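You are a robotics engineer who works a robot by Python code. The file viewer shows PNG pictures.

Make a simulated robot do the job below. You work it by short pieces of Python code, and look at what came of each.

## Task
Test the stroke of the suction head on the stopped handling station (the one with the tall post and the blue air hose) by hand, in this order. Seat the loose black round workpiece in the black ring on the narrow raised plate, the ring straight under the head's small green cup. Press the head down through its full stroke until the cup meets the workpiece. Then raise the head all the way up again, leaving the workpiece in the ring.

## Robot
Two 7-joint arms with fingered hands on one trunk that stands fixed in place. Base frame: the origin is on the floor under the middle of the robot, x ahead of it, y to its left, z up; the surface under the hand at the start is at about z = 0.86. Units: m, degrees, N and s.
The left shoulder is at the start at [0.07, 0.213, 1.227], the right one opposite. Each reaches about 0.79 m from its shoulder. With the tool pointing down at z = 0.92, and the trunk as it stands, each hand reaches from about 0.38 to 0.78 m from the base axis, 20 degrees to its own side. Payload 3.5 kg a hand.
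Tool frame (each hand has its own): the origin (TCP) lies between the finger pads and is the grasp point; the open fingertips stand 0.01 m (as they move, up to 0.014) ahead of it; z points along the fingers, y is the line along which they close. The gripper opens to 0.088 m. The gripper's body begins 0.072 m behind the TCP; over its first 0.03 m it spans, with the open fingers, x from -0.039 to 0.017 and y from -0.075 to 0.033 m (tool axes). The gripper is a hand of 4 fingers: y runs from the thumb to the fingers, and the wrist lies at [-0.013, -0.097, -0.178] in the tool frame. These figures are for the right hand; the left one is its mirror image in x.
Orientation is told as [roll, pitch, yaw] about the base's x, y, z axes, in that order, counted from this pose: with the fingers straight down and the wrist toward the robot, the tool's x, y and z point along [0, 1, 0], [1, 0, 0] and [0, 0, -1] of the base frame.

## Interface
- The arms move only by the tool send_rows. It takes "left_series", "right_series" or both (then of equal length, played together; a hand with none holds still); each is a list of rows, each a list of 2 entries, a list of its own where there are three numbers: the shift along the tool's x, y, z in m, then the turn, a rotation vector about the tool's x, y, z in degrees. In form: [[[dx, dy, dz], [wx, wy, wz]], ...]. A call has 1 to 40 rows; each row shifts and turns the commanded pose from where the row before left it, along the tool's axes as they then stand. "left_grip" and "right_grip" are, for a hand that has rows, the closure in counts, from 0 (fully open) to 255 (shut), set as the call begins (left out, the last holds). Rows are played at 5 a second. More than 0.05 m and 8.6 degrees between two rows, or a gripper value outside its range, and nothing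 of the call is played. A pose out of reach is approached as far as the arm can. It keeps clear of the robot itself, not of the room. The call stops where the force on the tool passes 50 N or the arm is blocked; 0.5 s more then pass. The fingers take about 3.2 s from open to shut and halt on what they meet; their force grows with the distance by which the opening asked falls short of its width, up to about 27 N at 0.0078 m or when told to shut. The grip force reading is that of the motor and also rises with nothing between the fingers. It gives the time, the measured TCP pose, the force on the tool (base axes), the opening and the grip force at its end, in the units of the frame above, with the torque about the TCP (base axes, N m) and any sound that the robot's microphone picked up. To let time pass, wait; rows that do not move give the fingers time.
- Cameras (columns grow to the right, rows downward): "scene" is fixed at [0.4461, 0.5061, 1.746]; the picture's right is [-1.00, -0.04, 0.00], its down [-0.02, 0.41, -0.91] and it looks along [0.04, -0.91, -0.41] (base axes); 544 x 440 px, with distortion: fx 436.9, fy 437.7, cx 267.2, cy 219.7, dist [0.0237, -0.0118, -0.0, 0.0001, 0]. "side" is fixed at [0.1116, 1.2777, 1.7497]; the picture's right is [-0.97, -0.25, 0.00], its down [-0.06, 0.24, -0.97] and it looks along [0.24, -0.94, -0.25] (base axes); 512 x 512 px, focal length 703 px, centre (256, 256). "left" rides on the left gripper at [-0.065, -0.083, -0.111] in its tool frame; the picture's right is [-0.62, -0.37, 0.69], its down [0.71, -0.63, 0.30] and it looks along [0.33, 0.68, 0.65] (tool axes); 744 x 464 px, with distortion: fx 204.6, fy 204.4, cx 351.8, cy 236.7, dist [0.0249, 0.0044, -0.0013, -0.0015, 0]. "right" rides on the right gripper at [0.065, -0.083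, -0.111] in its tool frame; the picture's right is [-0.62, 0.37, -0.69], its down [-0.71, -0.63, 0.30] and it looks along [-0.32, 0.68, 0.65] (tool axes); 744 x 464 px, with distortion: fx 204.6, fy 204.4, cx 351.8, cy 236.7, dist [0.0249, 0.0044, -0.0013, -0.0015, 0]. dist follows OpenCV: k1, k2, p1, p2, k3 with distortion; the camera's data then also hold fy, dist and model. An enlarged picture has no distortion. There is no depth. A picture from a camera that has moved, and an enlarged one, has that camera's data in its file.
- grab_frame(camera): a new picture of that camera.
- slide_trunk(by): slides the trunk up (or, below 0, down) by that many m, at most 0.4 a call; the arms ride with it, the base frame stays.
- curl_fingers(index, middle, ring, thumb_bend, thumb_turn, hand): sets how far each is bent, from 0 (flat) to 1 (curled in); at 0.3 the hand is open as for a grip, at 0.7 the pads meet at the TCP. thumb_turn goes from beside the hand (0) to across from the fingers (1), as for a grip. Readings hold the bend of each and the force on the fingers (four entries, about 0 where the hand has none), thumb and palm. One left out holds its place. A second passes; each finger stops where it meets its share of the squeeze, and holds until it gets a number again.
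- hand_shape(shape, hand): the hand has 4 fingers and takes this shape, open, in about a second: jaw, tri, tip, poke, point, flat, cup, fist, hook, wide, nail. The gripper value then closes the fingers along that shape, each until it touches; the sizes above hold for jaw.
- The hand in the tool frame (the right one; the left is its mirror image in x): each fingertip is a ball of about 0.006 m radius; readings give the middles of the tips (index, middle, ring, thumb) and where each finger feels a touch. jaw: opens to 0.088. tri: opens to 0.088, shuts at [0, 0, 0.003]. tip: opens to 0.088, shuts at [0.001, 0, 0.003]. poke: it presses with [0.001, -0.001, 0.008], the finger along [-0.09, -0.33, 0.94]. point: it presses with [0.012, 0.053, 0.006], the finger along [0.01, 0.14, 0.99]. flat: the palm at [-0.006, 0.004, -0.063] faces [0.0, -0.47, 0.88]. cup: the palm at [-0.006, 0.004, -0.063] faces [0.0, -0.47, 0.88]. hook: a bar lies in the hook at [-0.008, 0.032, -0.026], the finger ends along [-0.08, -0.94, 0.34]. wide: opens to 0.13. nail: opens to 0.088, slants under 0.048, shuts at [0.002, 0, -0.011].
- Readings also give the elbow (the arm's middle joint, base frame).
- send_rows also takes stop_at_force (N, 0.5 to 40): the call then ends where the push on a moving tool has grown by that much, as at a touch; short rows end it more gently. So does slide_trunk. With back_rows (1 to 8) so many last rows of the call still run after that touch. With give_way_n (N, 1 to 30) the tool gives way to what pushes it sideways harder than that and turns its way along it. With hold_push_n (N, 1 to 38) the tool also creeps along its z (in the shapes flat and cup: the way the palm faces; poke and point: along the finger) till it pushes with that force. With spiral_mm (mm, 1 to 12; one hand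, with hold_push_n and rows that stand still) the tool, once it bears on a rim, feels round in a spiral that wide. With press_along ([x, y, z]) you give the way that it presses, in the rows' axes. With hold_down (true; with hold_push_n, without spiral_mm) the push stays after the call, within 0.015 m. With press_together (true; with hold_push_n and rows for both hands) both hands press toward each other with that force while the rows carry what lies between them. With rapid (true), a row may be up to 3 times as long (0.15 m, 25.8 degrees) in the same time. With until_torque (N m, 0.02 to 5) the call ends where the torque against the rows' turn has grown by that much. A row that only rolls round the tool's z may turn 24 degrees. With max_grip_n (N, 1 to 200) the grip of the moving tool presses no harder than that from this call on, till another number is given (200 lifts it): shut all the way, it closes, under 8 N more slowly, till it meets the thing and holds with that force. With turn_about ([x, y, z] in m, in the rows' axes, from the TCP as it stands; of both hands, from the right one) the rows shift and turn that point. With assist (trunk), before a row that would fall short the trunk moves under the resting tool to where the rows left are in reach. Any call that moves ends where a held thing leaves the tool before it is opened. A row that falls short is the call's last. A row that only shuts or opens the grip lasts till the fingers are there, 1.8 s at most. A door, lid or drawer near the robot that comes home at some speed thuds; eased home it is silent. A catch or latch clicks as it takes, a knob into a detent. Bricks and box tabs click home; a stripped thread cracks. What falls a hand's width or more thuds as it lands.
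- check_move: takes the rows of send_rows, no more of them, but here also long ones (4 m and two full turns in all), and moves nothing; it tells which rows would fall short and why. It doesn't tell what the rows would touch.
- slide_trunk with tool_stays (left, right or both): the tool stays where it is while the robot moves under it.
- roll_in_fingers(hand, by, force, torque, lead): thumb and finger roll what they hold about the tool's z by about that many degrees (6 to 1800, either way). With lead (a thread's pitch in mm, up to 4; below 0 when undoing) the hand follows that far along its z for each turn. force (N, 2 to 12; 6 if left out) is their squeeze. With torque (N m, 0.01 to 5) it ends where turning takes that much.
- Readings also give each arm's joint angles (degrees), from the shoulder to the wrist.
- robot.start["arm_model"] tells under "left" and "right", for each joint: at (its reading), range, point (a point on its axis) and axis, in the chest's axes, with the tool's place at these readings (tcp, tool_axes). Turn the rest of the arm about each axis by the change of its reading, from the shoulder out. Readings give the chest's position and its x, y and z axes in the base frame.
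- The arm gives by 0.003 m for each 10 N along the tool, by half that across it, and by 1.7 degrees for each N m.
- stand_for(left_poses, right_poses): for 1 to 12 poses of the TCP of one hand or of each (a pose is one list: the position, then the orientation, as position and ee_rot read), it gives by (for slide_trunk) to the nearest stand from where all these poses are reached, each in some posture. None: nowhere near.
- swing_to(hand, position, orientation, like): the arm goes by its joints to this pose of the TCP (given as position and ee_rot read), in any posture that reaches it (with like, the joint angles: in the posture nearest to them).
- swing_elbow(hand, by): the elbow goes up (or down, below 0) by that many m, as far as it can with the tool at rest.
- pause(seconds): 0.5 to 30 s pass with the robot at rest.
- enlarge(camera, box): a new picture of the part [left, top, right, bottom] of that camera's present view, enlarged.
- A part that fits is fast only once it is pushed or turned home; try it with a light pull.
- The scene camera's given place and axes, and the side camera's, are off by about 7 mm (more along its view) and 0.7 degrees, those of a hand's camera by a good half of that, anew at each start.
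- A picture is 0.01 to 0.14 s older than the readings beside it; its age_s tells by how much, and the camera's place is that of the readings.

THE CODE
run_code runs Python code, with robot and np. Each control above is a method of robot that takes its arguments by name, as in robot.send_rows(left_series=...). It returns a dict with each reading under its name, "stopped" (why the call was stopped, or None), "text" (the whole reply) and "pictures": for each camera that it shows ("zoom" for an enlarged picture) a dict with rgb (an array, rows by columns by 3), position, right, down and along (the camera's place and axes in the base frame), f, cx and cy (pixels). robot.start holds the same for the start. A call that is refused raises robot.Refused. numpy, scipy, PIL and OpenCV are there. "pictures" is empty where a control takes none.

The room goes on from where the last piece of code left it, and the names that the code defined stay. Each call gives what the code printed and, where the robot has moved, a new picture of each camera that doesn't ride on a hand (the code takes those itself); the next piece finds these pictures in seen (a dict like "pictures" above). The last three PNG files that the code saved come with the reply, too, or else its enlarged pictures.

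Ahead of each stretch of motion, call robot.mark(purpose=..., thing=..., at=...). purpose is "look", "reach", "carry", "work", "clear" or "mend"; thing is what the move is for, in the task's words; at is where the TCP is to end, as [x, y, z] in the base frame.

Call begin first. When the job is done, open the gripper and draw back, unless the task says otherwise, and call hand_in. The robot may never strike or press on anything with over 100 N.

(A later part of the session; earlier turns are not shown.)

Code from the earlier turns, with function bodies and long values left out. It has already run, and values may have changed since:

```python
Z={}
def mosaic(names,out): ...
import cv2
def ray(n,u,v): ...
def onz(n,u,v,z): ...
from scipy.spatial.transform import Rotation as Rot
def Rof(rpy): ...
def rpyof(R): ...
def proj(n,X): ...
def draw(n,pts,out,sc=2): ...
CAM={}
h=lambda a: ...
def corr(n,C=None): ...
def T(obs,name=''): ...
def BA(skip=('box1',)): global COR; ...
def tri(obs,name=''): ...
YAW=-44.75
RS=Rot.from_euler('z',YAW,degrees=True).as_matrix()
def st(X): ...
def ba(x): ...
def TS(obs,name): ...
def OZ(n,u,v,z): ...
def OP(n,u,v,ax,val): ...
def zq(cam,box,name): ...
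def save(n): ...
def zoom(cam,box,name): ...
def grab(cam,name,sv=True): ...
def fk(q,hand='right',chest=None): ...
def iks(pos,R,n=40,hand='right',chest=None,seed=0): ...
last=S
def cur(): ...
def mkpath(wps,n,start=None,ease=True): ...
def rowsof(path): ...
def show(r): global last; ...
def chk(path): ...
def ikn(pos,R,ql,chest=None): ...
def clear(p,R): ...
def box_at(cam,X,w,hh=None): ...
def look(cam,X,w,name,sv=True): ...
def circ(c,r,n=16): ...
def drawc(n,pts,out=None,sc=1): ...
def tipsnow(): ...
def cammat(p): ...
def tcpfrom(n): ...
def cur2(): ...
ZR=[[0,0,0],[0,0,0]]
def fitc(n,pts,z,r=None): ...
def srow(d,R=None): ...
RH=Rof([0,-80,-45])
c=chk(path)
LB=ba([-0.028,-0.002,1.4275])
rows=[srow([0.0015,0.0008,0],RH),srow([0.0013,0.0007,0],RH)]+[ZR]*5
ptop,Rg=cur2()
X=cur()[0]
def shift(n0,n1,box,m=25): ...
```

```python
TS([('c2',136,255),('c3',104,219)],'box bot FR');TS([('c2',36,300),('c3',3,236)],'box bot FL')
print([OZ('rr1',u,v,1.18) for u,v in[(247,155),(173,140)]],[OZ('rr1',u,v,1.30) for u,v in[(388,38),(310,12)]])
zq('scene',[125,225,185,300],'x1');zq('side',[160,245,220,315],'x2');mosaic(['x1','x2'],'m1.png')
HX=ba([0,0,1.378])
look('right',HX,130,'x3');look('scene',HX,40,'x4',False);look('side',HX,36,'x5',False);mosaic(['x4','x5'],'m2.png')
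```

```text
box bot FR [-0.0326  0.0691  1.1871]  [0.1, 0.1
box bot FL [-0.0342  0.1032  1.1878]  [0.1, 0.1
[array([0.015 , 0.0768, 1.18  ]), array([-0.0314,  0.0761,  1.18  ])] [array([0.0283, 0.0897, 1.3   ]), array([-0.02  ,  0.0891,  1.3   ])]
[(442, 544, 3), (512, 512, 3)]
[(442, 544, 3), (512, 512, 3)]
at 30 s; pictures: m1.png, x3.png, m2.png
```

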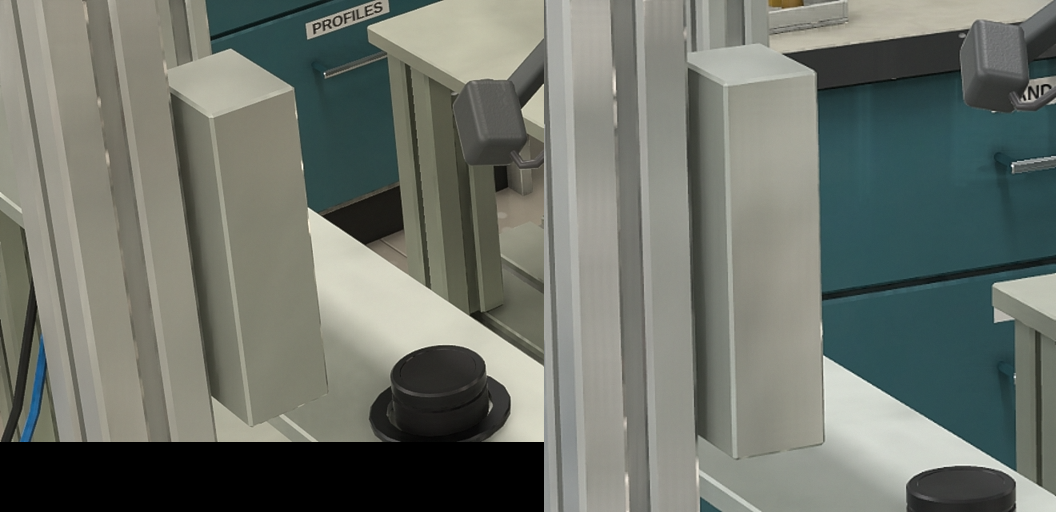

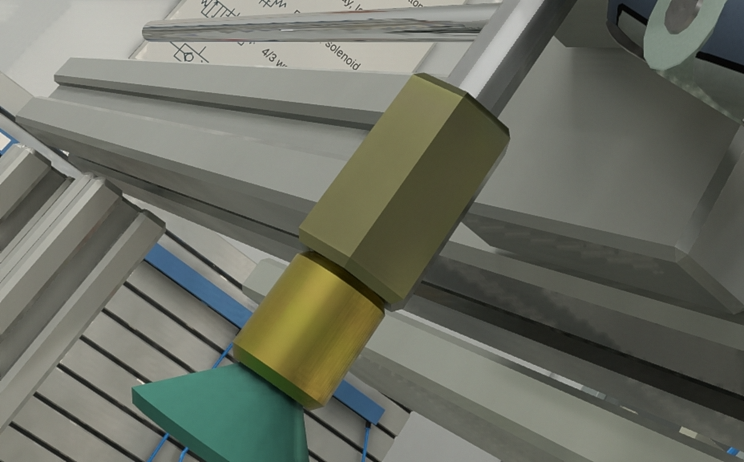

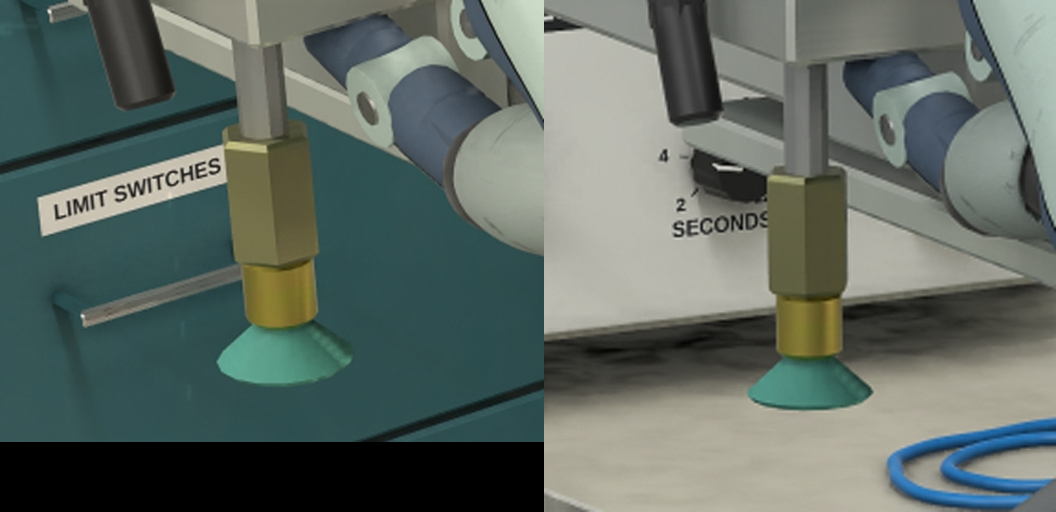

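```python
TS([('x3',466,96),('x4',269,152),('x5',806-544,182)],'hex vertex top');TS([('x3',346,262),('x4',276,260),('x5',807-544,293)],'hex vertex bot')
TS([('x3',678,250),('a2',309,313),('b2',300,376)],'carr bot FL')
TS([('x1',292,88),('x2',815-544,75)],'box top FR')
def Rside(az,tilt):
    a=np.radians(YAW+az);t=np.radians(tilt)
    z=np.array([np.cos(a)*np.cos(t),np.sin(a)*np.cos(t),np.sin(t)]);y=np.array([-np.sin(a),np.cos(a),0]);return np.array([np.cross(y,z),y,z]).T
BOX={'lip':([-.039,-.077,1.372],[.4,-.039,1.381]),'end':([-.034,-.082,1.387],[.4,-.038,1.461]),'carr':([-.024,-.036,1.391],[.04,-.0225,1.465]),'lb':([-.026,-.0215,1.4205],[.03,.0165,1.433]),'fit':([-.01,.017,1.402],[.01,.031,1.465]),
'plate':([-.05,-.055,1.118],[.4,.05,1.132]),'wp':([-.02,-.02,1.128],[.02,.02,1.151]),'box':([-.034,.069,1.187],[.02,.104,1.33]),'desk':([-.33,.08,.86],[-.10,.42,1.076]),'post':([-.045,.10,.86],[.02,.17,1.77])}
HP=[([0,.02,.003],.006),([.002,.028,-.01],.008),([.006,.032,-.029],.009),([.01,.024,-.069],.011),([.008,.028,-.05],.008),([-.01,.024,-.069],.011),([-.028,.02,-.075],.011),
([-.008,.003,-.027],.009),([-.008,.022,-.029],.009),([-.023,.002,-.034],.009),([-.026,.018,-.036],.009),
([0,-.0216,.002],.007),([0,-.027,-.013],.009),([0,-.028,-.044],.011),([0,-.026,-.07],.016),([.065,-.083,-.111],.025),([-.013,-.097,-.178],.04),([-.013,-.13,-.222],.045),([-.013,-.07,-.14],.04)]
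s0=cur2()
def slerp(A,B,t): return Rot.from_rotvec(t*Rot.from_matrix(B@A.T).as_rotvec()).as_matrix()@A
for az,tl in((-22,8),(-22,0)):
    RE=Rside(az,tl);HXc=ba([0,0,1.381]);E=HXc-0.003*RE[:,2]
    wps=[(ba([-0.044,-0.007,1.424]),RH),(ba([-0.058,0.006,1.402]),slerp(RH,RE,.5)),(E-0.040*RE[:,2]+[0,0,.002],RE),(E-0.022*RE[:,2],RE)]
    path=mkpath(wps,24,start=s0)
    print(rpyof(RE).round(1),max(np.linalg.norm(r[1]) for r in rowsof(path)),[clear(*a) for a in path])
    print([clear(E-[0,0,d],RE) for d in np.linspace(0,.205,8)])
    print(chk(path+[(E,RE),(E-[0,0,.1],RE),(E-[0,0,.22],RE),(E+[0,0,.02],RE)]))
    q=np.array(last['right_joint angles'])
    for p,R in wps+[(E,RE),(E-[0,0,.1],RE),(E-[0,0,.2],RE)]:
        q=ikn(p,R,q);print('    ',q.round(0))
```

```text
hex vertex top [-0.0071  0.0036  1.3945]  [0.0, 0.1, 0.1
hex vertex bot [-0.0046  0.0027  1.3739]  [0.1, 0.2, 0.3
carr bot FL [-0.022  -0.0222  1.3931]  [0.4, 0.2, 0.6
box top FR [-0.0318  0.0688  1.3199]  [0.1, 0.1
[-98.    0.   23.3] 6.8695474815467 [(0.002, 'lb'), (0.002, 'lb'), (0.003, 'lb'), (0.009, 'lb'), (0.011, 'lb'), (0.013, 'lb'), (0.014, 'lb'), (0.015, 'lb'), (0.017, 'lb'), (0.017, 'lb'), (0.018, 'lb'), (0.018, 'lb'), (0.019, 'lb'), (0.02, 'lb'), (0.021, 'lb'), (0.024, 'lb'), (0.028, 'lb'), (0.03, 'fit'), (0.03, 'lip'), (0.029, 'fit'), (0.028, 'carr'), (0.026, 'carr'), (0.022, 'carr'), (0.014, 'carr'), (0.011, 'carr')]
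[(0.004, 'carr'), (0.017, 'box'), (0.016, 'box'), (0.016, 'box'), (0.016, 'box'), (0.016, 'box'), (0.016, 'box'), (0.014, 'plate')]
every row is in reach
     [146.   2.   8.  85.  68.  47.  26.]
     [152.  -9.  -5.  94.  45.  39. -17.]
     [148. -17. -18.  90.  25.  23. -62.]
     [146. -15. -20.  88.  23.  24. -63.]
     [145. -12. -22.  85.  20.  23. -66.]
     [135. -11. -18.  90.  31.  35. -56.]
     [121.  -9. -13.  87.  45.  44. -46.]
[-90.    0.   23.3] 6.711367714777483 [(0.002, 'lb'), (0.002, 'lb'), (0.003, 'lb'), (0.009, 'lb'), (0.011, 'lb'), (0.013, 'lb'), (0.014, 'lb'), (0.015, 'lb'), (0.016, 'lb'), (0.017, 'lb'), (0.018, 'lb'), (0.018, 'lb'), (0.018, 'lb'), (0.019, 'lb'), (0.02, 'lb'), (0.022, 'lb'), (0.024, 'lb'), (0.027, 'lb'), (0.027, 'fit'), (0.025, 'fit'), (0.023, 'fit'), (0.022, 'fit'), (0.02, 'fit'), (0.012, 'carr'), (0.009, 'carr')]
[(0.002, 'carr'), (0.019, 'box'), (0.016, 'box'), (0.016, 'box'), (0.016, 'box'), (0.016, 'box'), (0.016, 'box'), (0.016, 'wp')]
every row is in reach
     [146.   2.   8.  85.  68.  47.  26.]
     [154.  -8.  -5.  95.  40.  36. -20.]
     [152. -14. -16.  88.  21.  14. -64.]
     [150. -12. -17.  85.  20.  15. -65.]
     [148.  -9. -19.  82.  18.  15. -67.]
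     [139.  -9. -16.  90.  25.  28. -59.]
     [127.  -8. -13.  89.  36.  38. -49.]
at 30 s; pictures: scene, side
```

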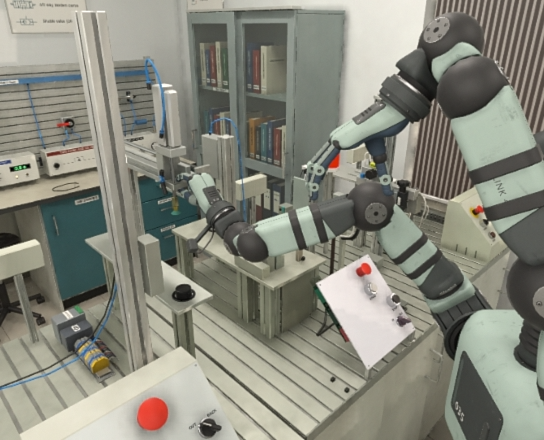

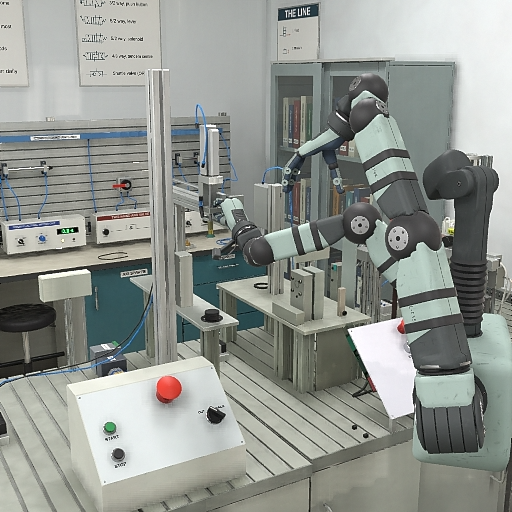

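```python
RE=Rside(-23,6);HXc=ba([0.0003,-0.0004,1.3825]);E=HXc-0.003*RE[:,2]
robot.mark(purpose='mend',thing='suction head',at=E.tolist())
show(robot.send_rows(right_series=[srow([0,0,0.002],RH)]*2,right_grip=170))
assert last['right_finger_gap']>0.024
wps=[(ba([-0.044,-0.007,1.425]),RH),(ba([-0.056,0.006,1.403]),slerp(RH,RE,.5)),(E-0.040*RE[:,2]+[0,0,.002],RE),(E-0.02*RE[:,2],RE)]
path=mkpath(wps,21,start=cur2());c=chk(path);print(c,max(np.linalg.norm(r[1]) for r in rowsof(path)));assert 'every' in c
robot.mark(purpose='reach',thing='suction head',at=E.tolist())
show(robot.send_rows(right_series=rowsof(path)))
p,R=cur2();print('hex in tool',R.T@(HXc-p))
look('right',HXc,200,'e1');drawc('e1',[HXc]+tipsnow());look('scene',HXc,80,'e2');drawc('e2',[HXc]+tipsnow());look('side',HXc,80,'e3');drawc('e3',[HXc]+tipsnow())
```

```text
stopped: None
time_s: 31.3
right_position: [0.6597, -0.3993, 1.4228]
right_ee_rot: [-1.2, -79.9, -44.1]
right_contact_force: [-0.2, -1.0, 0.2]
right_torque: [-0.01, 0.0, 0.01]
right_finger_gap: 0.0191
right_finger_force: 0.2
right_shape: tip
right_bend: [0.57, 1.0, 1.0, 0.63, 1.0]
right_finger forces: [0.1, 0.0, 0.0, 0.1, 0.1, 0.0]
right_fingertips: [[-0.0004, 0.0186, 0.0043], [-0.0077, -0.0022, -0.0487], [-0.0213, -0.0045, -0.0551], [-0.0002, -0.0121, 0.0014]]
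right_joint angles: [144.4, 3.3, 5.4, 79.7, 61.8, 46.4, 21.1]
right_elbow: [0.2663, -0.2295, 1.4511]
right joints allow a turn about the tool's z of: [50.0, -180.0]
trunk travel left (down, up): [-0.79, 0.05]
chest position: [0.0039, -0.0017, 1.2252]
TCP st [-0.0156 -0.0065  1.4228] tips st [[-0.0081, -0.0069, 1.4404], [-0.064, -0.0137, 1.4292], [-0.0709, -0.0272, 1.4281], [-0.0164, -0.0067, 1.4106]]
Traceback (most recent call last):
  File "code41", line 5, in <module>
    assert last['right_finger_gap']>0.024
           ^^^^^^^^^^^^^^^^^^^^^^^^^^^^^^
AssertionError
at 31 s; pictures: scene, side
```

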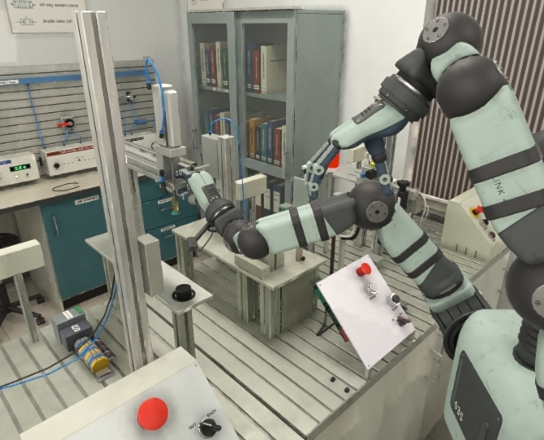

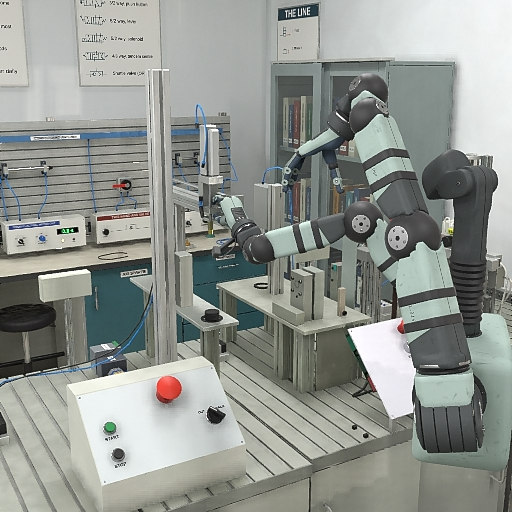

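```python
wps=[(ba([-0.044,-0.007,1.425]),RH),(ba([-0.056,0.006,1.403]),slerp(RH,RE,.5)),(E-0.040*RE[:,2]+[0,0,.002],RE),(E-0.02*RE[:,2],RE)]
path=mkpath(wps,21,start=cur2());c=chk(path);print(c,max(np.linalg.norm(r[1]) for r in rowsof(path)));assert 'every' in c
robot.mark(purpose='reach',thing='suction head',at=E.tolist())
show(robot.send_rows(right_series=rowsof(path),right_grip=170))
p,R=cur2();print('hex in tool',R.T@(HXc-p))
look('right',HXc,200,'e1');drawc('e1',[HXc]+tipsnow());look('scene',HXc,80,'e2');drawc('e2',[HXc]+tipsnow());look('side',HXc,80,'e3');drawc('e3',[HXc]+tipsnow())
```

```text
every row is in reach 8.076411473994936
stopped: None
time_s: 36.7
right_position: [0.6669, -0.385, 1.3782]
right_ee_rot: [-95.9, 0.0, 22.2]
right_contact_force: [-0.8, 1.0, 1.0]
right_torque: [0.02, 0.01, 0.05]
right_finger_gap: 0.0299
right_finger_force: 0.0
right_shape: tip
right_bend: [0.56, 0.93, 0.95, 0.56, 1.0]
right_finger forces: [0.0, 0.0, 0.0, 0.0, 0.1, 0.0]
right_fingertips: [[-0.0001, 0.0208, 0.0032], [-0.0069, -0.0029, -0.0399], [-0.021, -0.0057, -0.0468], [0.0, -0.0208, 0.0017]]
right_joint angles: [149.5, -8.3, -11.0, 86.9, 27.9, 22.8, -70.3]
right_elbow: [0.2427, -0.1732, 1.4657]
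right joints allow a turn about the tool's z of: [90.0, -90.0]
trunk travel left (down, up): [-0.79, 0.05]
chest position: [0.0037, -0.0015, 1.2254]
TCP st [-0.0206  0.0087  1.3782] tips st [[-0.0095, 0.0266, 1.3786], [-0.0589, 0.0219, 1.381], [-0.0676, 0.0226, 1.3943], [-0.0272, -0.0111, 1.3784]]
hex in tool [-0.00088479 -0.0005367   0.02288274]
at 37 s; pictures: scene, side, e1.png, e2.png, e3.png
```

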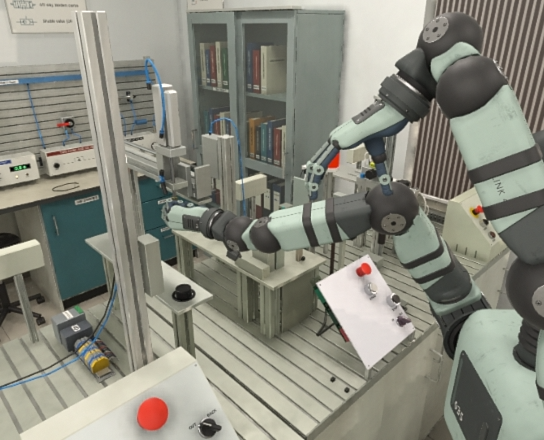

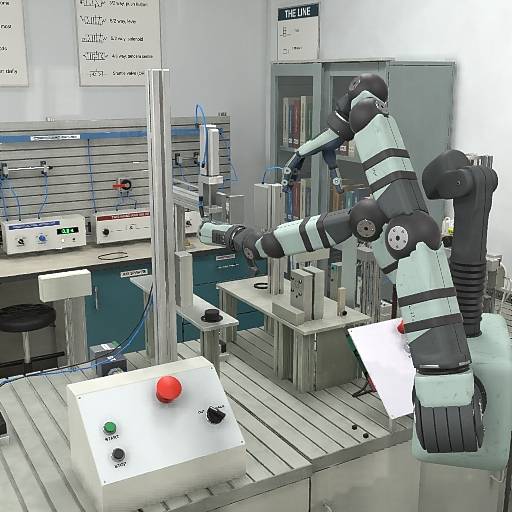

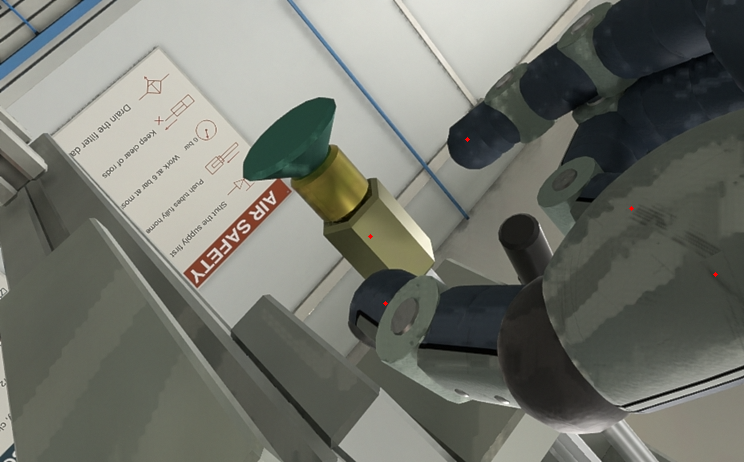

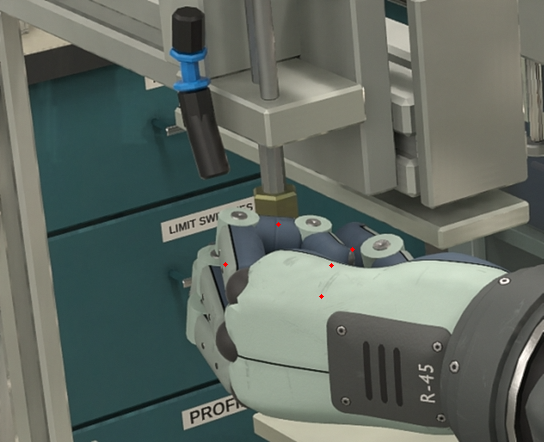

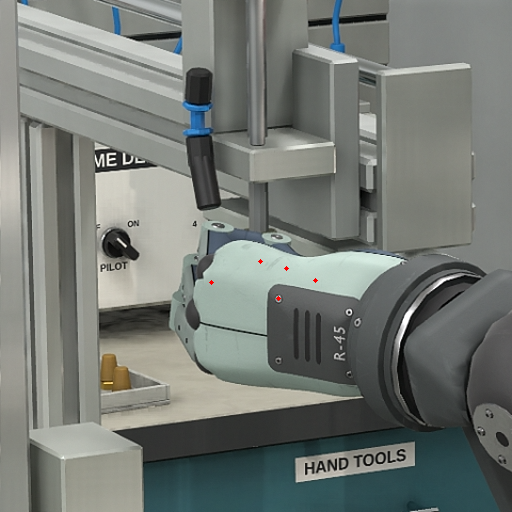

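```python
A=[];b=[]
for n,u,v in[('x3',500,70),('x3',310,330),('e1',289,138),('e1',329,183),('e1',397,254)]:
    o,d=ray(corr(n),u,v);o=st(o);d=RS.T@d;nn=np.array([-d[1],d[0]]);nn/=np.linalg.norm(nn);A.append(nn);b.append(nn@o[:2])
ax=np.linalg.lstsq(np.array(A),np.array(b),rcond=None)[0];print(ax,np.array(A).round(2),np.round(b,4))
p,R=tcpfrom('e1');print(st(p),R.T@(ba([*ax,1.3825])-p))
p,R=tcpfrom('x3');print(st(p))
```

```text
[-0.00268543  0.0004005 ] [[ 0.41  0.91]
 [ 0.41  0.91]
 [-0.18  0.98]
 [-0.18  0.98]
 [-0.19  0.98]] [-0.0011 -0.0003  0.0007  0.0006  0.0013]
[-0.02010333  0.00921466  1.38028966] [-0.00015845 -0.00126847  0.01960419]
[-0.01637352 -0.00753417  1.42229148]
at 37 s; pictures: none, as the robot has not moved
```

```python
rows=[[[0,0.00005,d],[0,0,0]] for d in(.004,.005,.005,.0035,.002)]
show(robot.send_rows(right_series=rows,stop_at_force=4))
assert not last['stopped']
show(robot.send_rows(right_series=[ZR]*6,right_grip=255,max_grip_n=18))
p,R=cur2();print('hex in tool',R.T@(HXc-p))
look('right',HXc,160,'e1');look('scene',HXc,80,'e2');look('left',HXc,125,'e3')
```

```text
stopped: None
time_s: 38.1
right_position: [0.6749, -0.4051, 1.3815]
right_ee_rot: [-95.9, 0.0, 22.2]
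right_contact_force: [-0.3, -0.4, 0.9]
right_torque: [0.05, -0.03, 0.02]
right_finger_gap: 0.0299
right_finger_force: 0.1
right_shape: tip
right_bend: [0.56, 0.93, 0.95, 0.56, 1.0]
right_finger forces: [0.1, 0.0, 0.0, 0.1, 0.0, 0.0]
right_fingertips: [[-0.0001, 0.0208, 0.0032], [-0.0069, -0.0029, -0.0399], [-0.021, -0.0057, -0.0468], [0.0, -0.0208, 0.0017]]
right_joint angles: [147.7, -6.1, -13.0, 83.5, 25.2, 22.4, -72.4]
right_elbow: [0.2505, -0.1893, 1.4612]
right joints allow a turn about the tool's z of: [120.0, -90.0]
trunk travel left (down, up): [-0.79, 0.05]
chest position: [0.0038, -0.0015, 1.2254]
TCP st [-0.0007  0.0001  1.3815] tips st [[0.0103, 0.018, 1.3819], [-0.0391, 0.0133, 1.3843], [-0.0478, 0.0139, 1.3976], [-0.0073, -0.0197, 1.3817]]
stopped: None
time_s: 40.6
right_position: [0.6747, -0.4054, 1.3813]
right_ee_rot: [-95.9, 0.0, 22.2]
right_contact_force: [1.8, -1.9, 0.4]
right_mean force: [0.42, -0.53, 0.32]
right_torque: [-0.02, -0.04, 0.01]
right_finger_gap: 0.009
right_finger_force: 18.1
right_shape: tip
right_bend: [0.68, 1.0, 1.0, 0.64, 1.0]
right_finger forces: [16.9, 0.1, 0.1, 0.1, 16.0, 0.1]
right_fingertips: [[0.0006, 0.0077, 0.0025], [-0.0078, -0.0024, -0.0476], [-0.0209, -0.0051, -0.0538], [0.0003, -0.0119, 0.0019]]
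right_touch: [[0.001, 0.0058, 0.004], -, -, [-0.0001, -0.008, 0.0022]]
right_joint angles: [147.8, -6.1, -13.0, 83.6, 25.2, 22.5, -72.3]
right_elbow: [0.2505, -0.1893, 1.4612]
right joints allow a turn about the tool's z of: [120.0, -90.0]
trunk travel left (down, up): [-0.79, 0.05]
chest position: [0.004, -0.0017, 1.2254]
TCP st [-0.0007 -0.0002  1.3813] tips st [[0.0047, 0.0058, 1.381], [-0.0459, 0.0164, 1.3842], [-0.0539, 0.0169, 1.3966], [-0.0036, -0.012, 1.3812]]
hex in tool [-0.00111356 -0.00061077  0.00140419]
at 41 s; pictures: scene, side, e1.png, e2.png, e3.png
```

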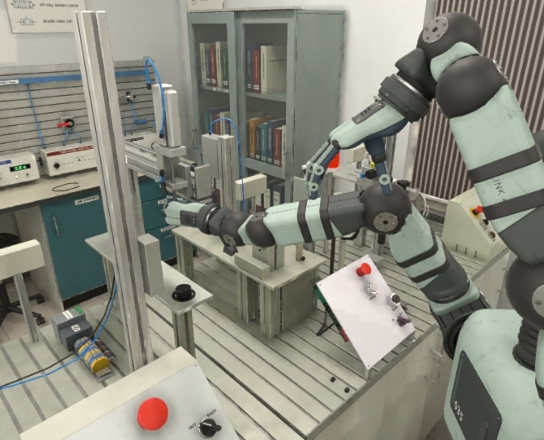

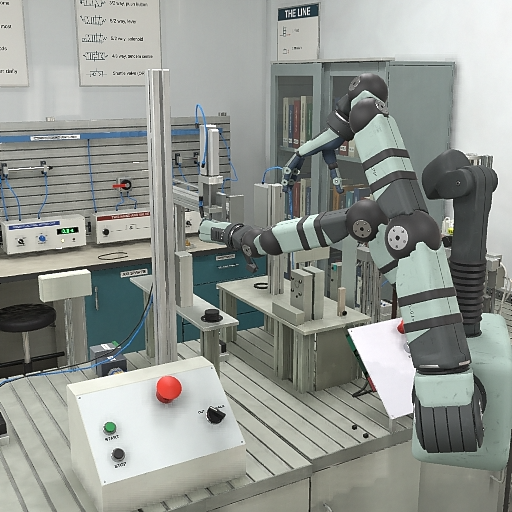

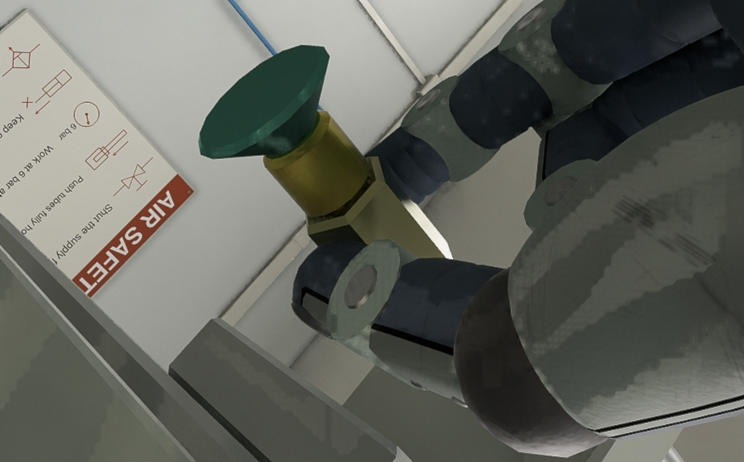

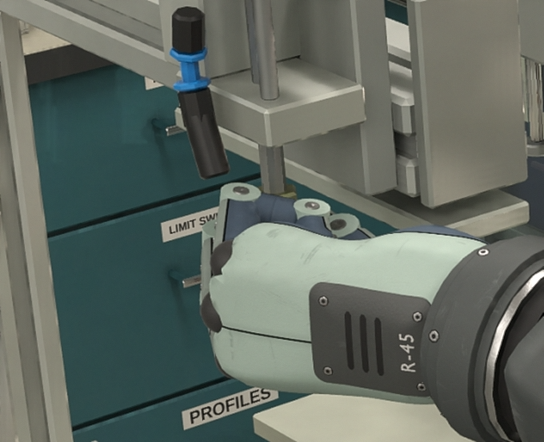

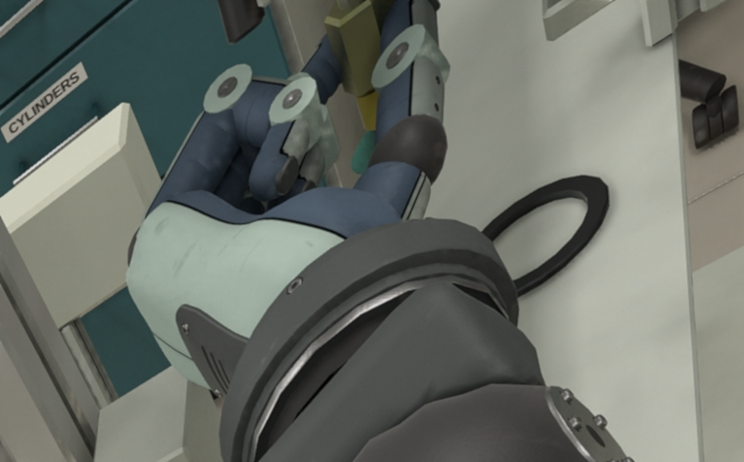

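```python
ptop,Rg=cur2();Z['top_ref']=Z['e1'];CAM['top_ref']='right';BOXREF=box_at('right',HXc,160)
robot.mark(purpose='work',thing='suction head',at=(ptop-[0,0,0.2]).tolist())
show(robot.send_rows(right_series=[srow([0,0,-.005],Rg)]*8,stop_at_force=14))
print(st(cur2()[0]))
X=cur()[0]
zoom('right',BOXREF,'e1');look('scene',X,110,'e2');look('side',X+[0,0,.08],170,'e3')
```

```text
stopped: None
time_s: 42.6
right_position: [0.6757, -0.4053, 1.3408]
right_ee_rot: [-96.0, -0.1, 22.2]
right_contact_force: [1.8, 0.1, 2.6]
right_torque: [0.01, -0.01, 0.02]
right_finger_gap: 0.009
right_finger_force: 18.1
right_shape: tip
right_bend: [0.67, 1.0, 1.0, 0.64, 1.0]
right_finger forces: [17.4, 0.0, 0.0, 0.0, 15.7, 0.1]
right_fingertips: [[0.0006, 0.0077, 0.0025], [-0.0064, -0.0014, -0.0492], [-0.0206, -0.004, -0.0542], [0.0003, -0.0119, 0.0019]]
right_touch: [[0.0003, 0.0052, 0.0028], -, -, [-0.0005, -0.0083, 0.0017]]
right_joint angles: [144.6, -6.3, -12.4, 87.0, 27.9, 27.9, -68.5]
right_elbow: [0.2616, -0.1873, 1.4529]
right joints allow a turn about the tool's z of: [120.0, -100.0]
trunk travel left (down, up): [-0.79, 0.05]
chest position: [0.0042, -0.0012, 1.2254]
TCP st [-0.      0.0005  1.3408] tips st [[0.0053, 0.0066, 1.3405], [-0.0462, 0.0187, 1.342], [-0.0532, 0.0188, 1.3556], [-0.0029, -0.0112, 1.3407]]
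[-0.00044853  0.00197338  1.34198339]
at 43 s; pictures: scene, side, e1.png, e2.png, e3.png
```

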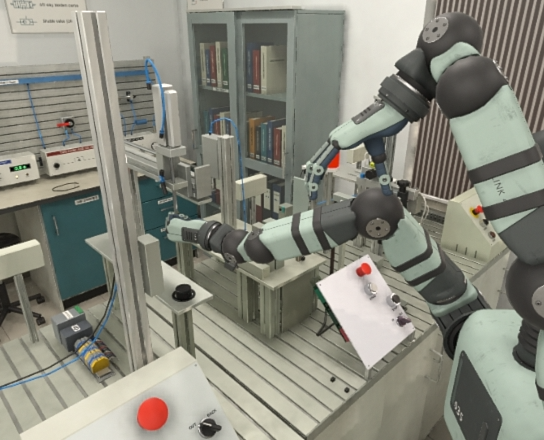

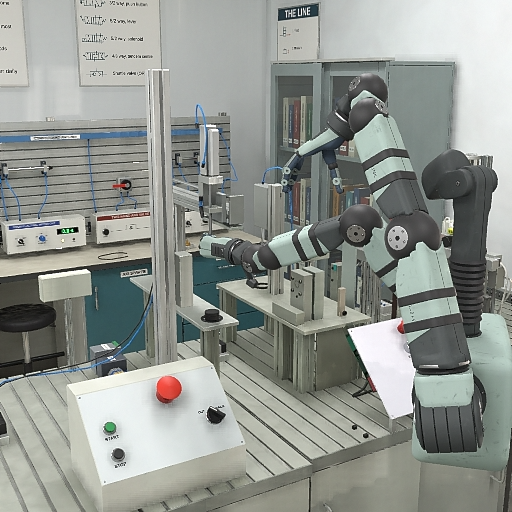

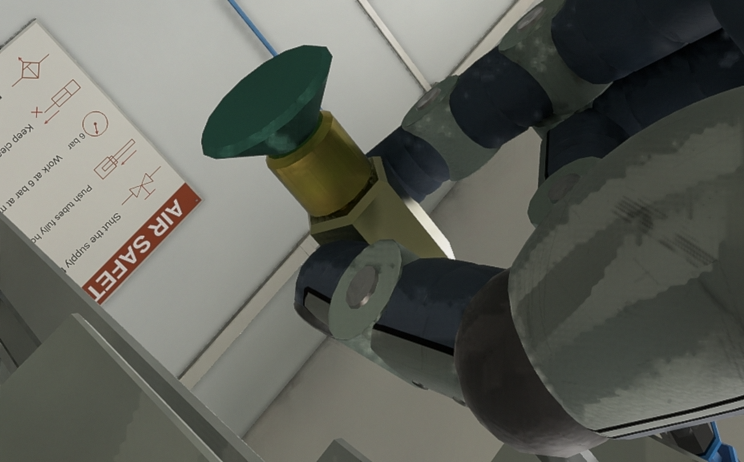

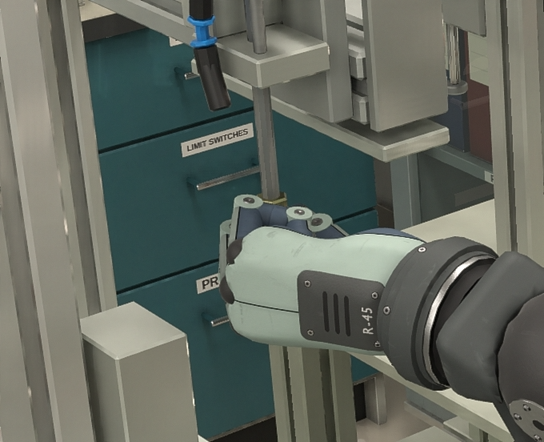

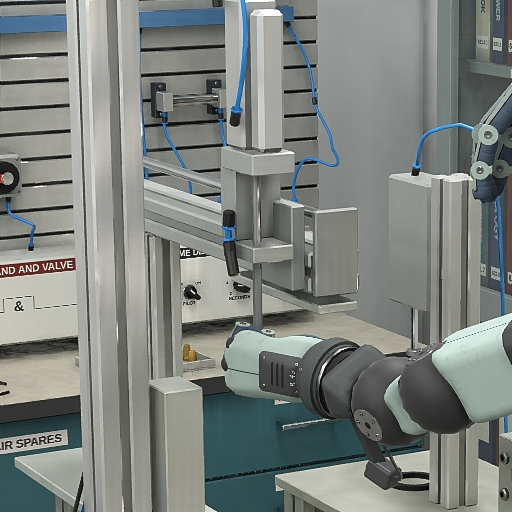

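```python
rows=[srow([0,0,-.005],RE)]*30+[srow([0,0,-.002],RE)]*10
show(robot.send_rows(right_series=rows,stop_at_force=7))
print(st(cur2()[0]))
X=cur()[0]
look('right',X-[0,0,.025],160,'e1');look('scene',X-[0,0,.02],70,'e2');look('side',X-[0,0,.02],60,'e3')
```

```text
stopped: stopped in row 40 (right hand): the force on the tool changed by as much as was asked; the commanded pose now lies on the row's line, as far along as the tool got
time_s: 51.1
right_position: [0.6737, -0.4042, 1.178]
right_ee_rot: [-96.0, -0.1, 22.2]
right_contact_force: [1.4, -0.6, 3.1]
right_torque: [0.01, 0.0, -0.02]
right_finger_gap: 0.0089
right_finger_force: 18.3
right_shape: tip
right_bend: [0.67, 1.0, 1.0, 0.64, 1.0]
right_finger forces: [17.3, 0.0, 0.0, 0.0, 15.1, 0.0]
right_fingertips: [[0.0002, 0.0087, 0.0033], [-0.0064, -0.0014, -0.0492], [-0.0212, -0.0025, -0.0545], [-0.0006, -0.0104, 0.0025]]
right_touch: [[0.0007, 0.0061, 0.0034], -, -, [-0.0008, -0.0087, 0.0019]]
right_joint angles: [124.0, -4.0, -6.7, 87.9, 45.7, 44.7, -51.6]
right_elbow: [0.3323, -0.1961, 1.3676]
right joints allow a turn about the tool's z of: [110.0, -120.0]
trunk travel left (down, up): [-0.789, 0.051]
chest position: [0.0041, -0.0013, 1.225]
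stopped in row 40 (right hand): the force on the tool changed by as much as was asked; the commanded pose now lies on the row's line, as far along as the tool got
TCP st [-0.0022 -0.0001  1.178 ] tips st [[0.0042, 0.0066, 1.1782], [-0.0484, 0.018, 1.1792], [-0.0551, 0.0197, 1.1934], [-0.0041, -0.0106, 1.1788]]
[-0.00139026  0.00086973  1.17889481]
at 51 s; pictures: scene, side, e1.png, e2.png, e3.png
```

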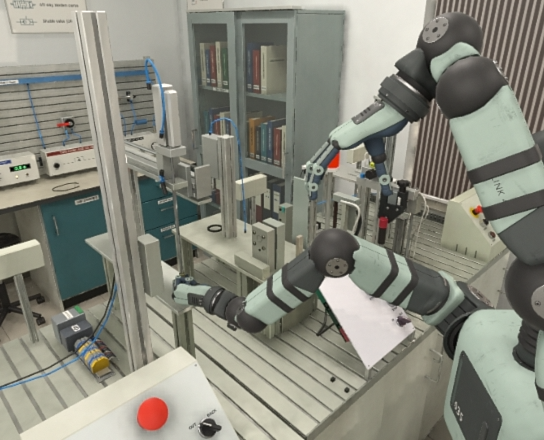

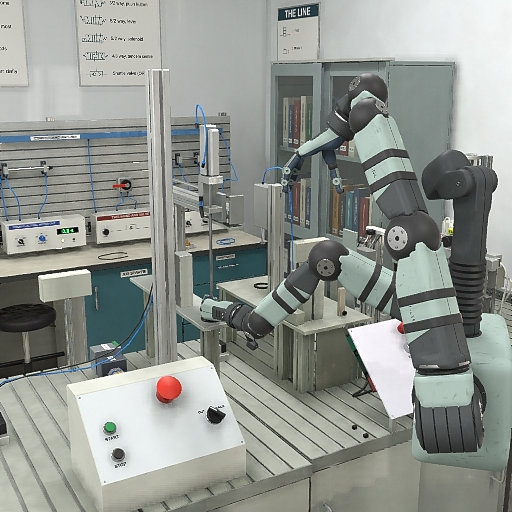

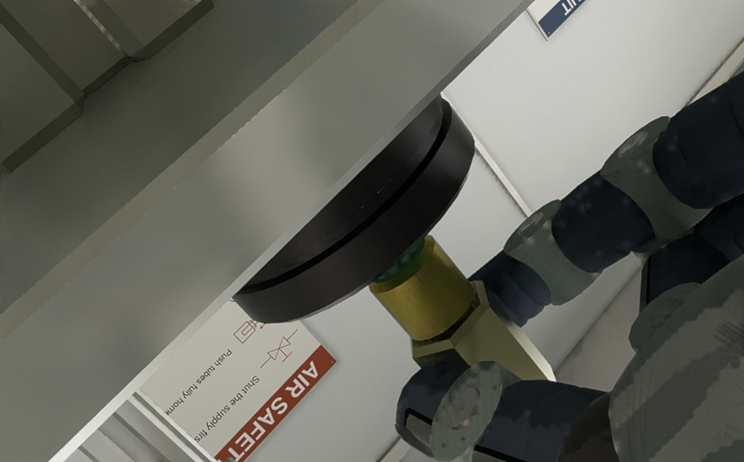

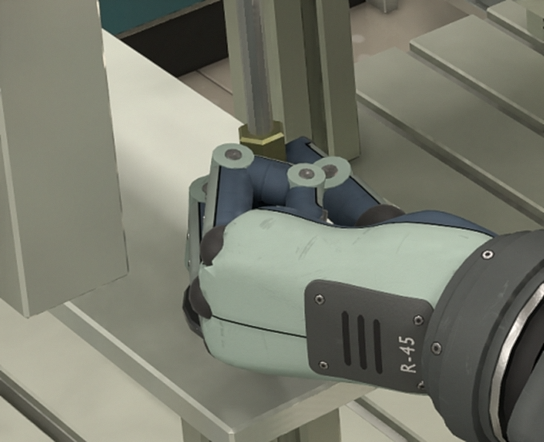

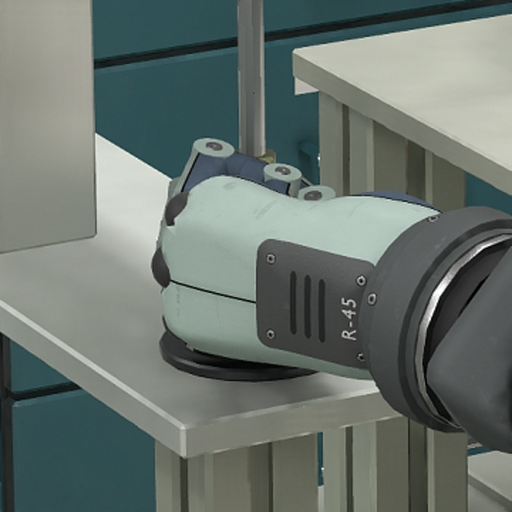

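```python
def zon(n,u,v,xy):
    o,d=ray(corr(n),u,v);o=st(o);d=RS.T@d;t=((np.array(xy)-o[:2])@d[:2])/(d[:2]@d[:2]);return (o+d*t).round(4)
look('scene',ba([0,0,1.19]),40,'y1');look('left',ba([0,0,1.16]),125,'y2')
print('hex vertex before',zon('x4',269,152,[-.006,.003]))
print('cup bottom before',zon('x5',810-544,409,[-.0095,.0045]),'rim',zon('x5',749-544,396,[0.005,.009]))
print('wp top',zon('e6',265,234,[0,0]))
print('hex vertex now',zon('e2',266,142,[-.006,.003]))
```

```text
hex vertex before [-0.006   0.003   1.3939]
cup bottom before [-0.0094  0.0047  1.3532] rim [0.0053 0.0096 1.3533]
wp top [-0.0003 -0.0006  1.1501]
hex vertex now [-0.0064  0.0024  1.1924]
at 51 s; pictures: y1.png, y2.png
```

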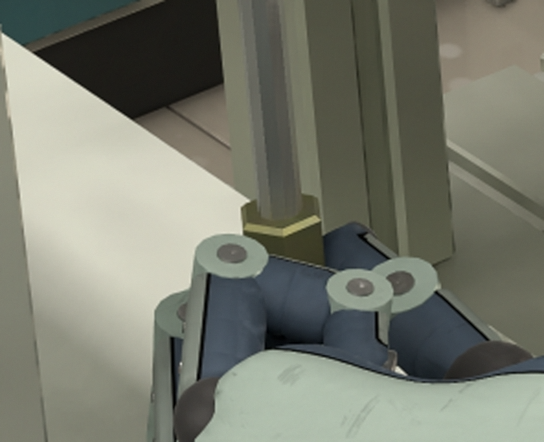

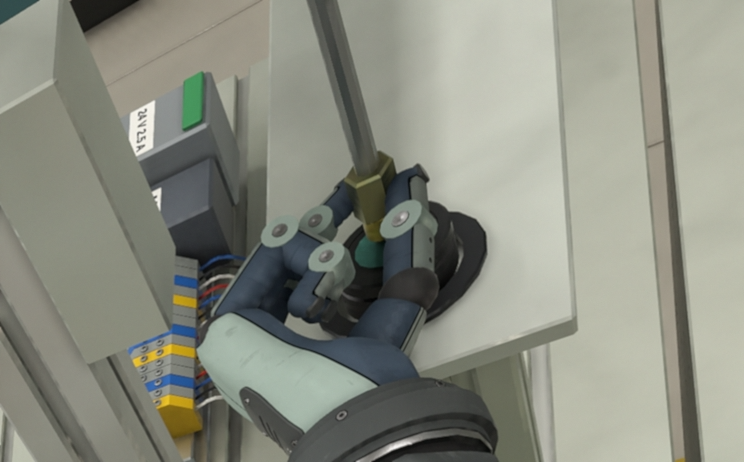

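```python
print('hex vertex now',zon('y1',282,236,[-.006,.003]),'wp top',zon('e6',265,231.5,[0,0]))
robot.mark(purpose='work',thing='suction head',at=ptop.tolist())
show(robot.send_rows(right_series=[srow([0,0,d],RE) for d in(.003,.005,.007,.007,.005,.003)]))
X=cur()[0]
look('right',X-[0,0,.03],160,'e1');look('side',X-[0,0,.03],60,'e3')
```

```text
hex vertex now [-0.0057  0.0035  1.1917] wp top [-0.0003 -0.0006  1.1509]
stopped: None
time_s: 52.6
right_position: [0.6755, -0.4045, 1.2058]
right_ee_rot: [-95.9, 0.1, 22.2]
right_contact_force: [1.8, -1.3, 0.4]
right_torque: [-0.03, 0.04, -0.01]
right_finger_gap: 0.0094
right_finger_force: 17.4
right_shape: tip
right_bend: [0.67, 1.0, 1.0, 0.63, 1.0]
right_finger forces: [17.5, 0.1, 0.0, 0.0, 16.1, 0.0]
right_fingertips: [[0.0002, 0.0087, 0.0033], [-0.0064, -0.0014, -0.0492], [-0.0212, -0.0025, -0.0545], [0.0014, -0.0127, 0.0025]]
right_touch: [[0.0017, 0.0058, 0.0032], -, -, [0.0012, -0.0084, 0.0021]]
right_joint angles: [128.6, -4.9, -7.9, 89.6, 42.3, 42.2, -54.2]
right_elbow: [0.317, -0.1914, 1.3843]
right joints allow a turn about the tool's z of: [40.0, -120.0]
trunk travel left (down, up): [-0.789, 0.051]
chest position: [0.0055, -0.0018, 1.2257]
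TCP st [-0.0007  0.001   1.2058] tips st [[0.0057, 0.0077, 1.2059], [-0.0469, 0.0191, 1.2071], [-0.0536, 0.0208, 1.2213], [-0.0033, -0.0118, 1.2047]]
at 53 s; pictures: scene, side, e1.png, e3.png
```

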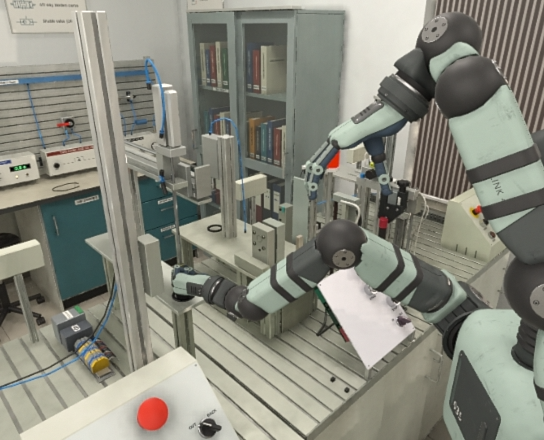

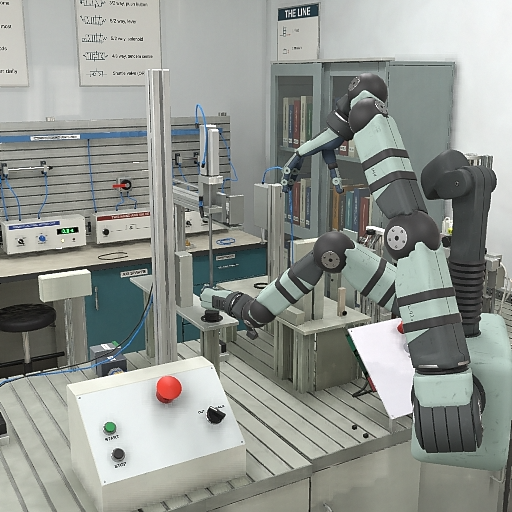

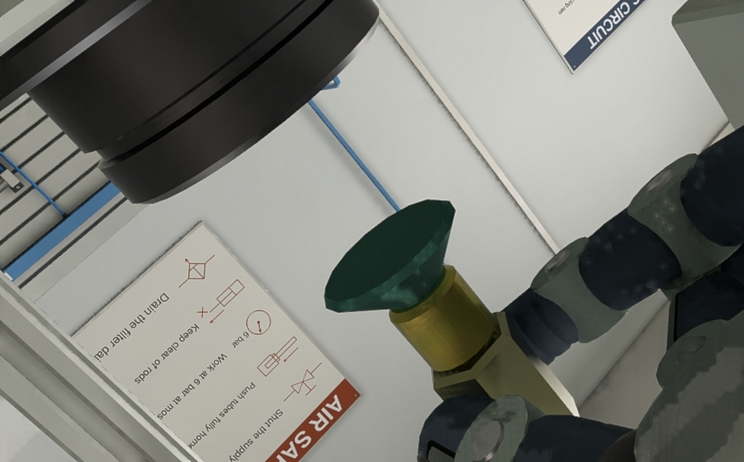

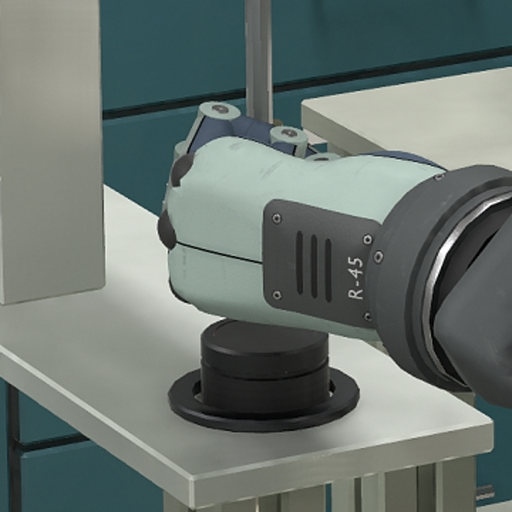

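```python
ds=[.004,.008]+[.0125]*11+[.008,.004]
show(robot.send_rows(right_series=[srow([0,0,d],RE) for d in ds]))
assert not last['stopped']
show(robot.send_rows(right_series=[srow([0,0,.003],RE)]*3+[srow([0,0,.002],RE)]*8,stop_at_force=7))
print(st(cur2()[0]),st(ptop))
zoom('right',BOXREF,'e1');look('scene',HXc,80,'e2');look('left',HXc,125,'e3')
```

```text
stopped: None
time_s: 56.6
right_position: [0.6759, -0.4052, 1.3705]
right_ee_rot: [-95.9, 0.0, 22.2]
right_contact_force: [0.6, 2.0, 0.4]
right_torque: [0.0, -0.02, -0.04]
right_finger_gap: 0.0093
right_finger_force: 18.1
right_shape: tip
right_bend: [0.68, 1.0, 1.0, 0.63, 1.0]
right_finger forces: [18.2, 0.1, 0.0, 0.0, 16.9, 0.0]
right_fingertips: [[0.0009, 0.008, 0.0023], [-0.0064, -0.0014, -0.0492], [-0.0212, -0.0025, -0.0545], [0.0014, -0.0127, 0.0025]]
right_touch: [[0.0011, 0.0051, 0.0033], -, -, [0.0009, -0.0086, 0.0012]]
right_joint angles: [147.3, -6.4, -13.2, 84.9, 25.6, 23.8, -71.1]
right_elbow: [0.2528, -0.1854, 1.4588]
right joints allow a turn about the tool's z of: [120.0, -90.0]
trunk travel left (down, up): [-0.789, 0.051]
chest position: [0.0055, -0.0013, 1.2259]
TCP st [0.     0.0007 1.3705] tips st [[0.0054, 0.0072, 1.3698], [-0.0462, 0.0189, 1.3718], [-0.0528, 0.0205, 1.386], [-0.0025, -0.012, 1.3694]]
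stopped: stopped in row 8 (right hand): the force on the tool changed by as much as was asked; the commanded pose now lies on the row's line, as far along as the tool got
time_s: 58.8
right_position: [0.6753, -0.4047, 1.3828]
right_ee_rot: [-95.9, 0.0, 22.2]
right_contact_force: [1.9, 0.8, -8.3]
right_torque: [0.04, -0.02, -0.02]
right_finger_gap: 0.0084
right_finger_force: 17.6
right_shape: tip
right_bend: [0.68, 1.0, 1.0, 0.64, 1.0]
right_finger forces: [18.2, 0.1, 0.0, 0.0, 16.8, 0.1]
right_fingertips: [[0.0009, 0.008, 0.0023], [-0.0064, -0.0014, -0.0492], [-0.0212, -0.0025, -0.0545], [0.0014, -0.0127, 0.0025]]
right_touch: [[0.0015, 0.0054, 0.0032], -, -, [0.0015, -0.0088, 0.0035]]
right_joint angles: [148.2, -6.6, -13.6, 84.0, 24.8, 22.1, -71.9]
right_elbow: [0.2507, -0.1856, 1.4639]
right joints allow a turn about the tool's z of: [120.0, -80.0]
trunk travel left (down, up): [-0.789, 0.051]
chest position: [0.006, -0.0018, 1.2259]
stopped in row 8 (right hand): the force on the tool changed by as much as was asked; the commanded pose now lies on the row's line, as far along as the tool got
TCP st [-0.0007  0.0007  1.3828] tips st [[0.0046, 0.0071, 1.3821], [-0.0469, 0.0188, 1.3841], [-0.0536, 0.0204, 1.3983], [-0.0033, -0.012, 1.3817]]
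[-0.00127384  0.00129594  1.38312096] [-0.00063859  0.00066576  1.3812478 ]
at 59 s; pictures: scene, side, e1.png, e2.png, e3.png
```

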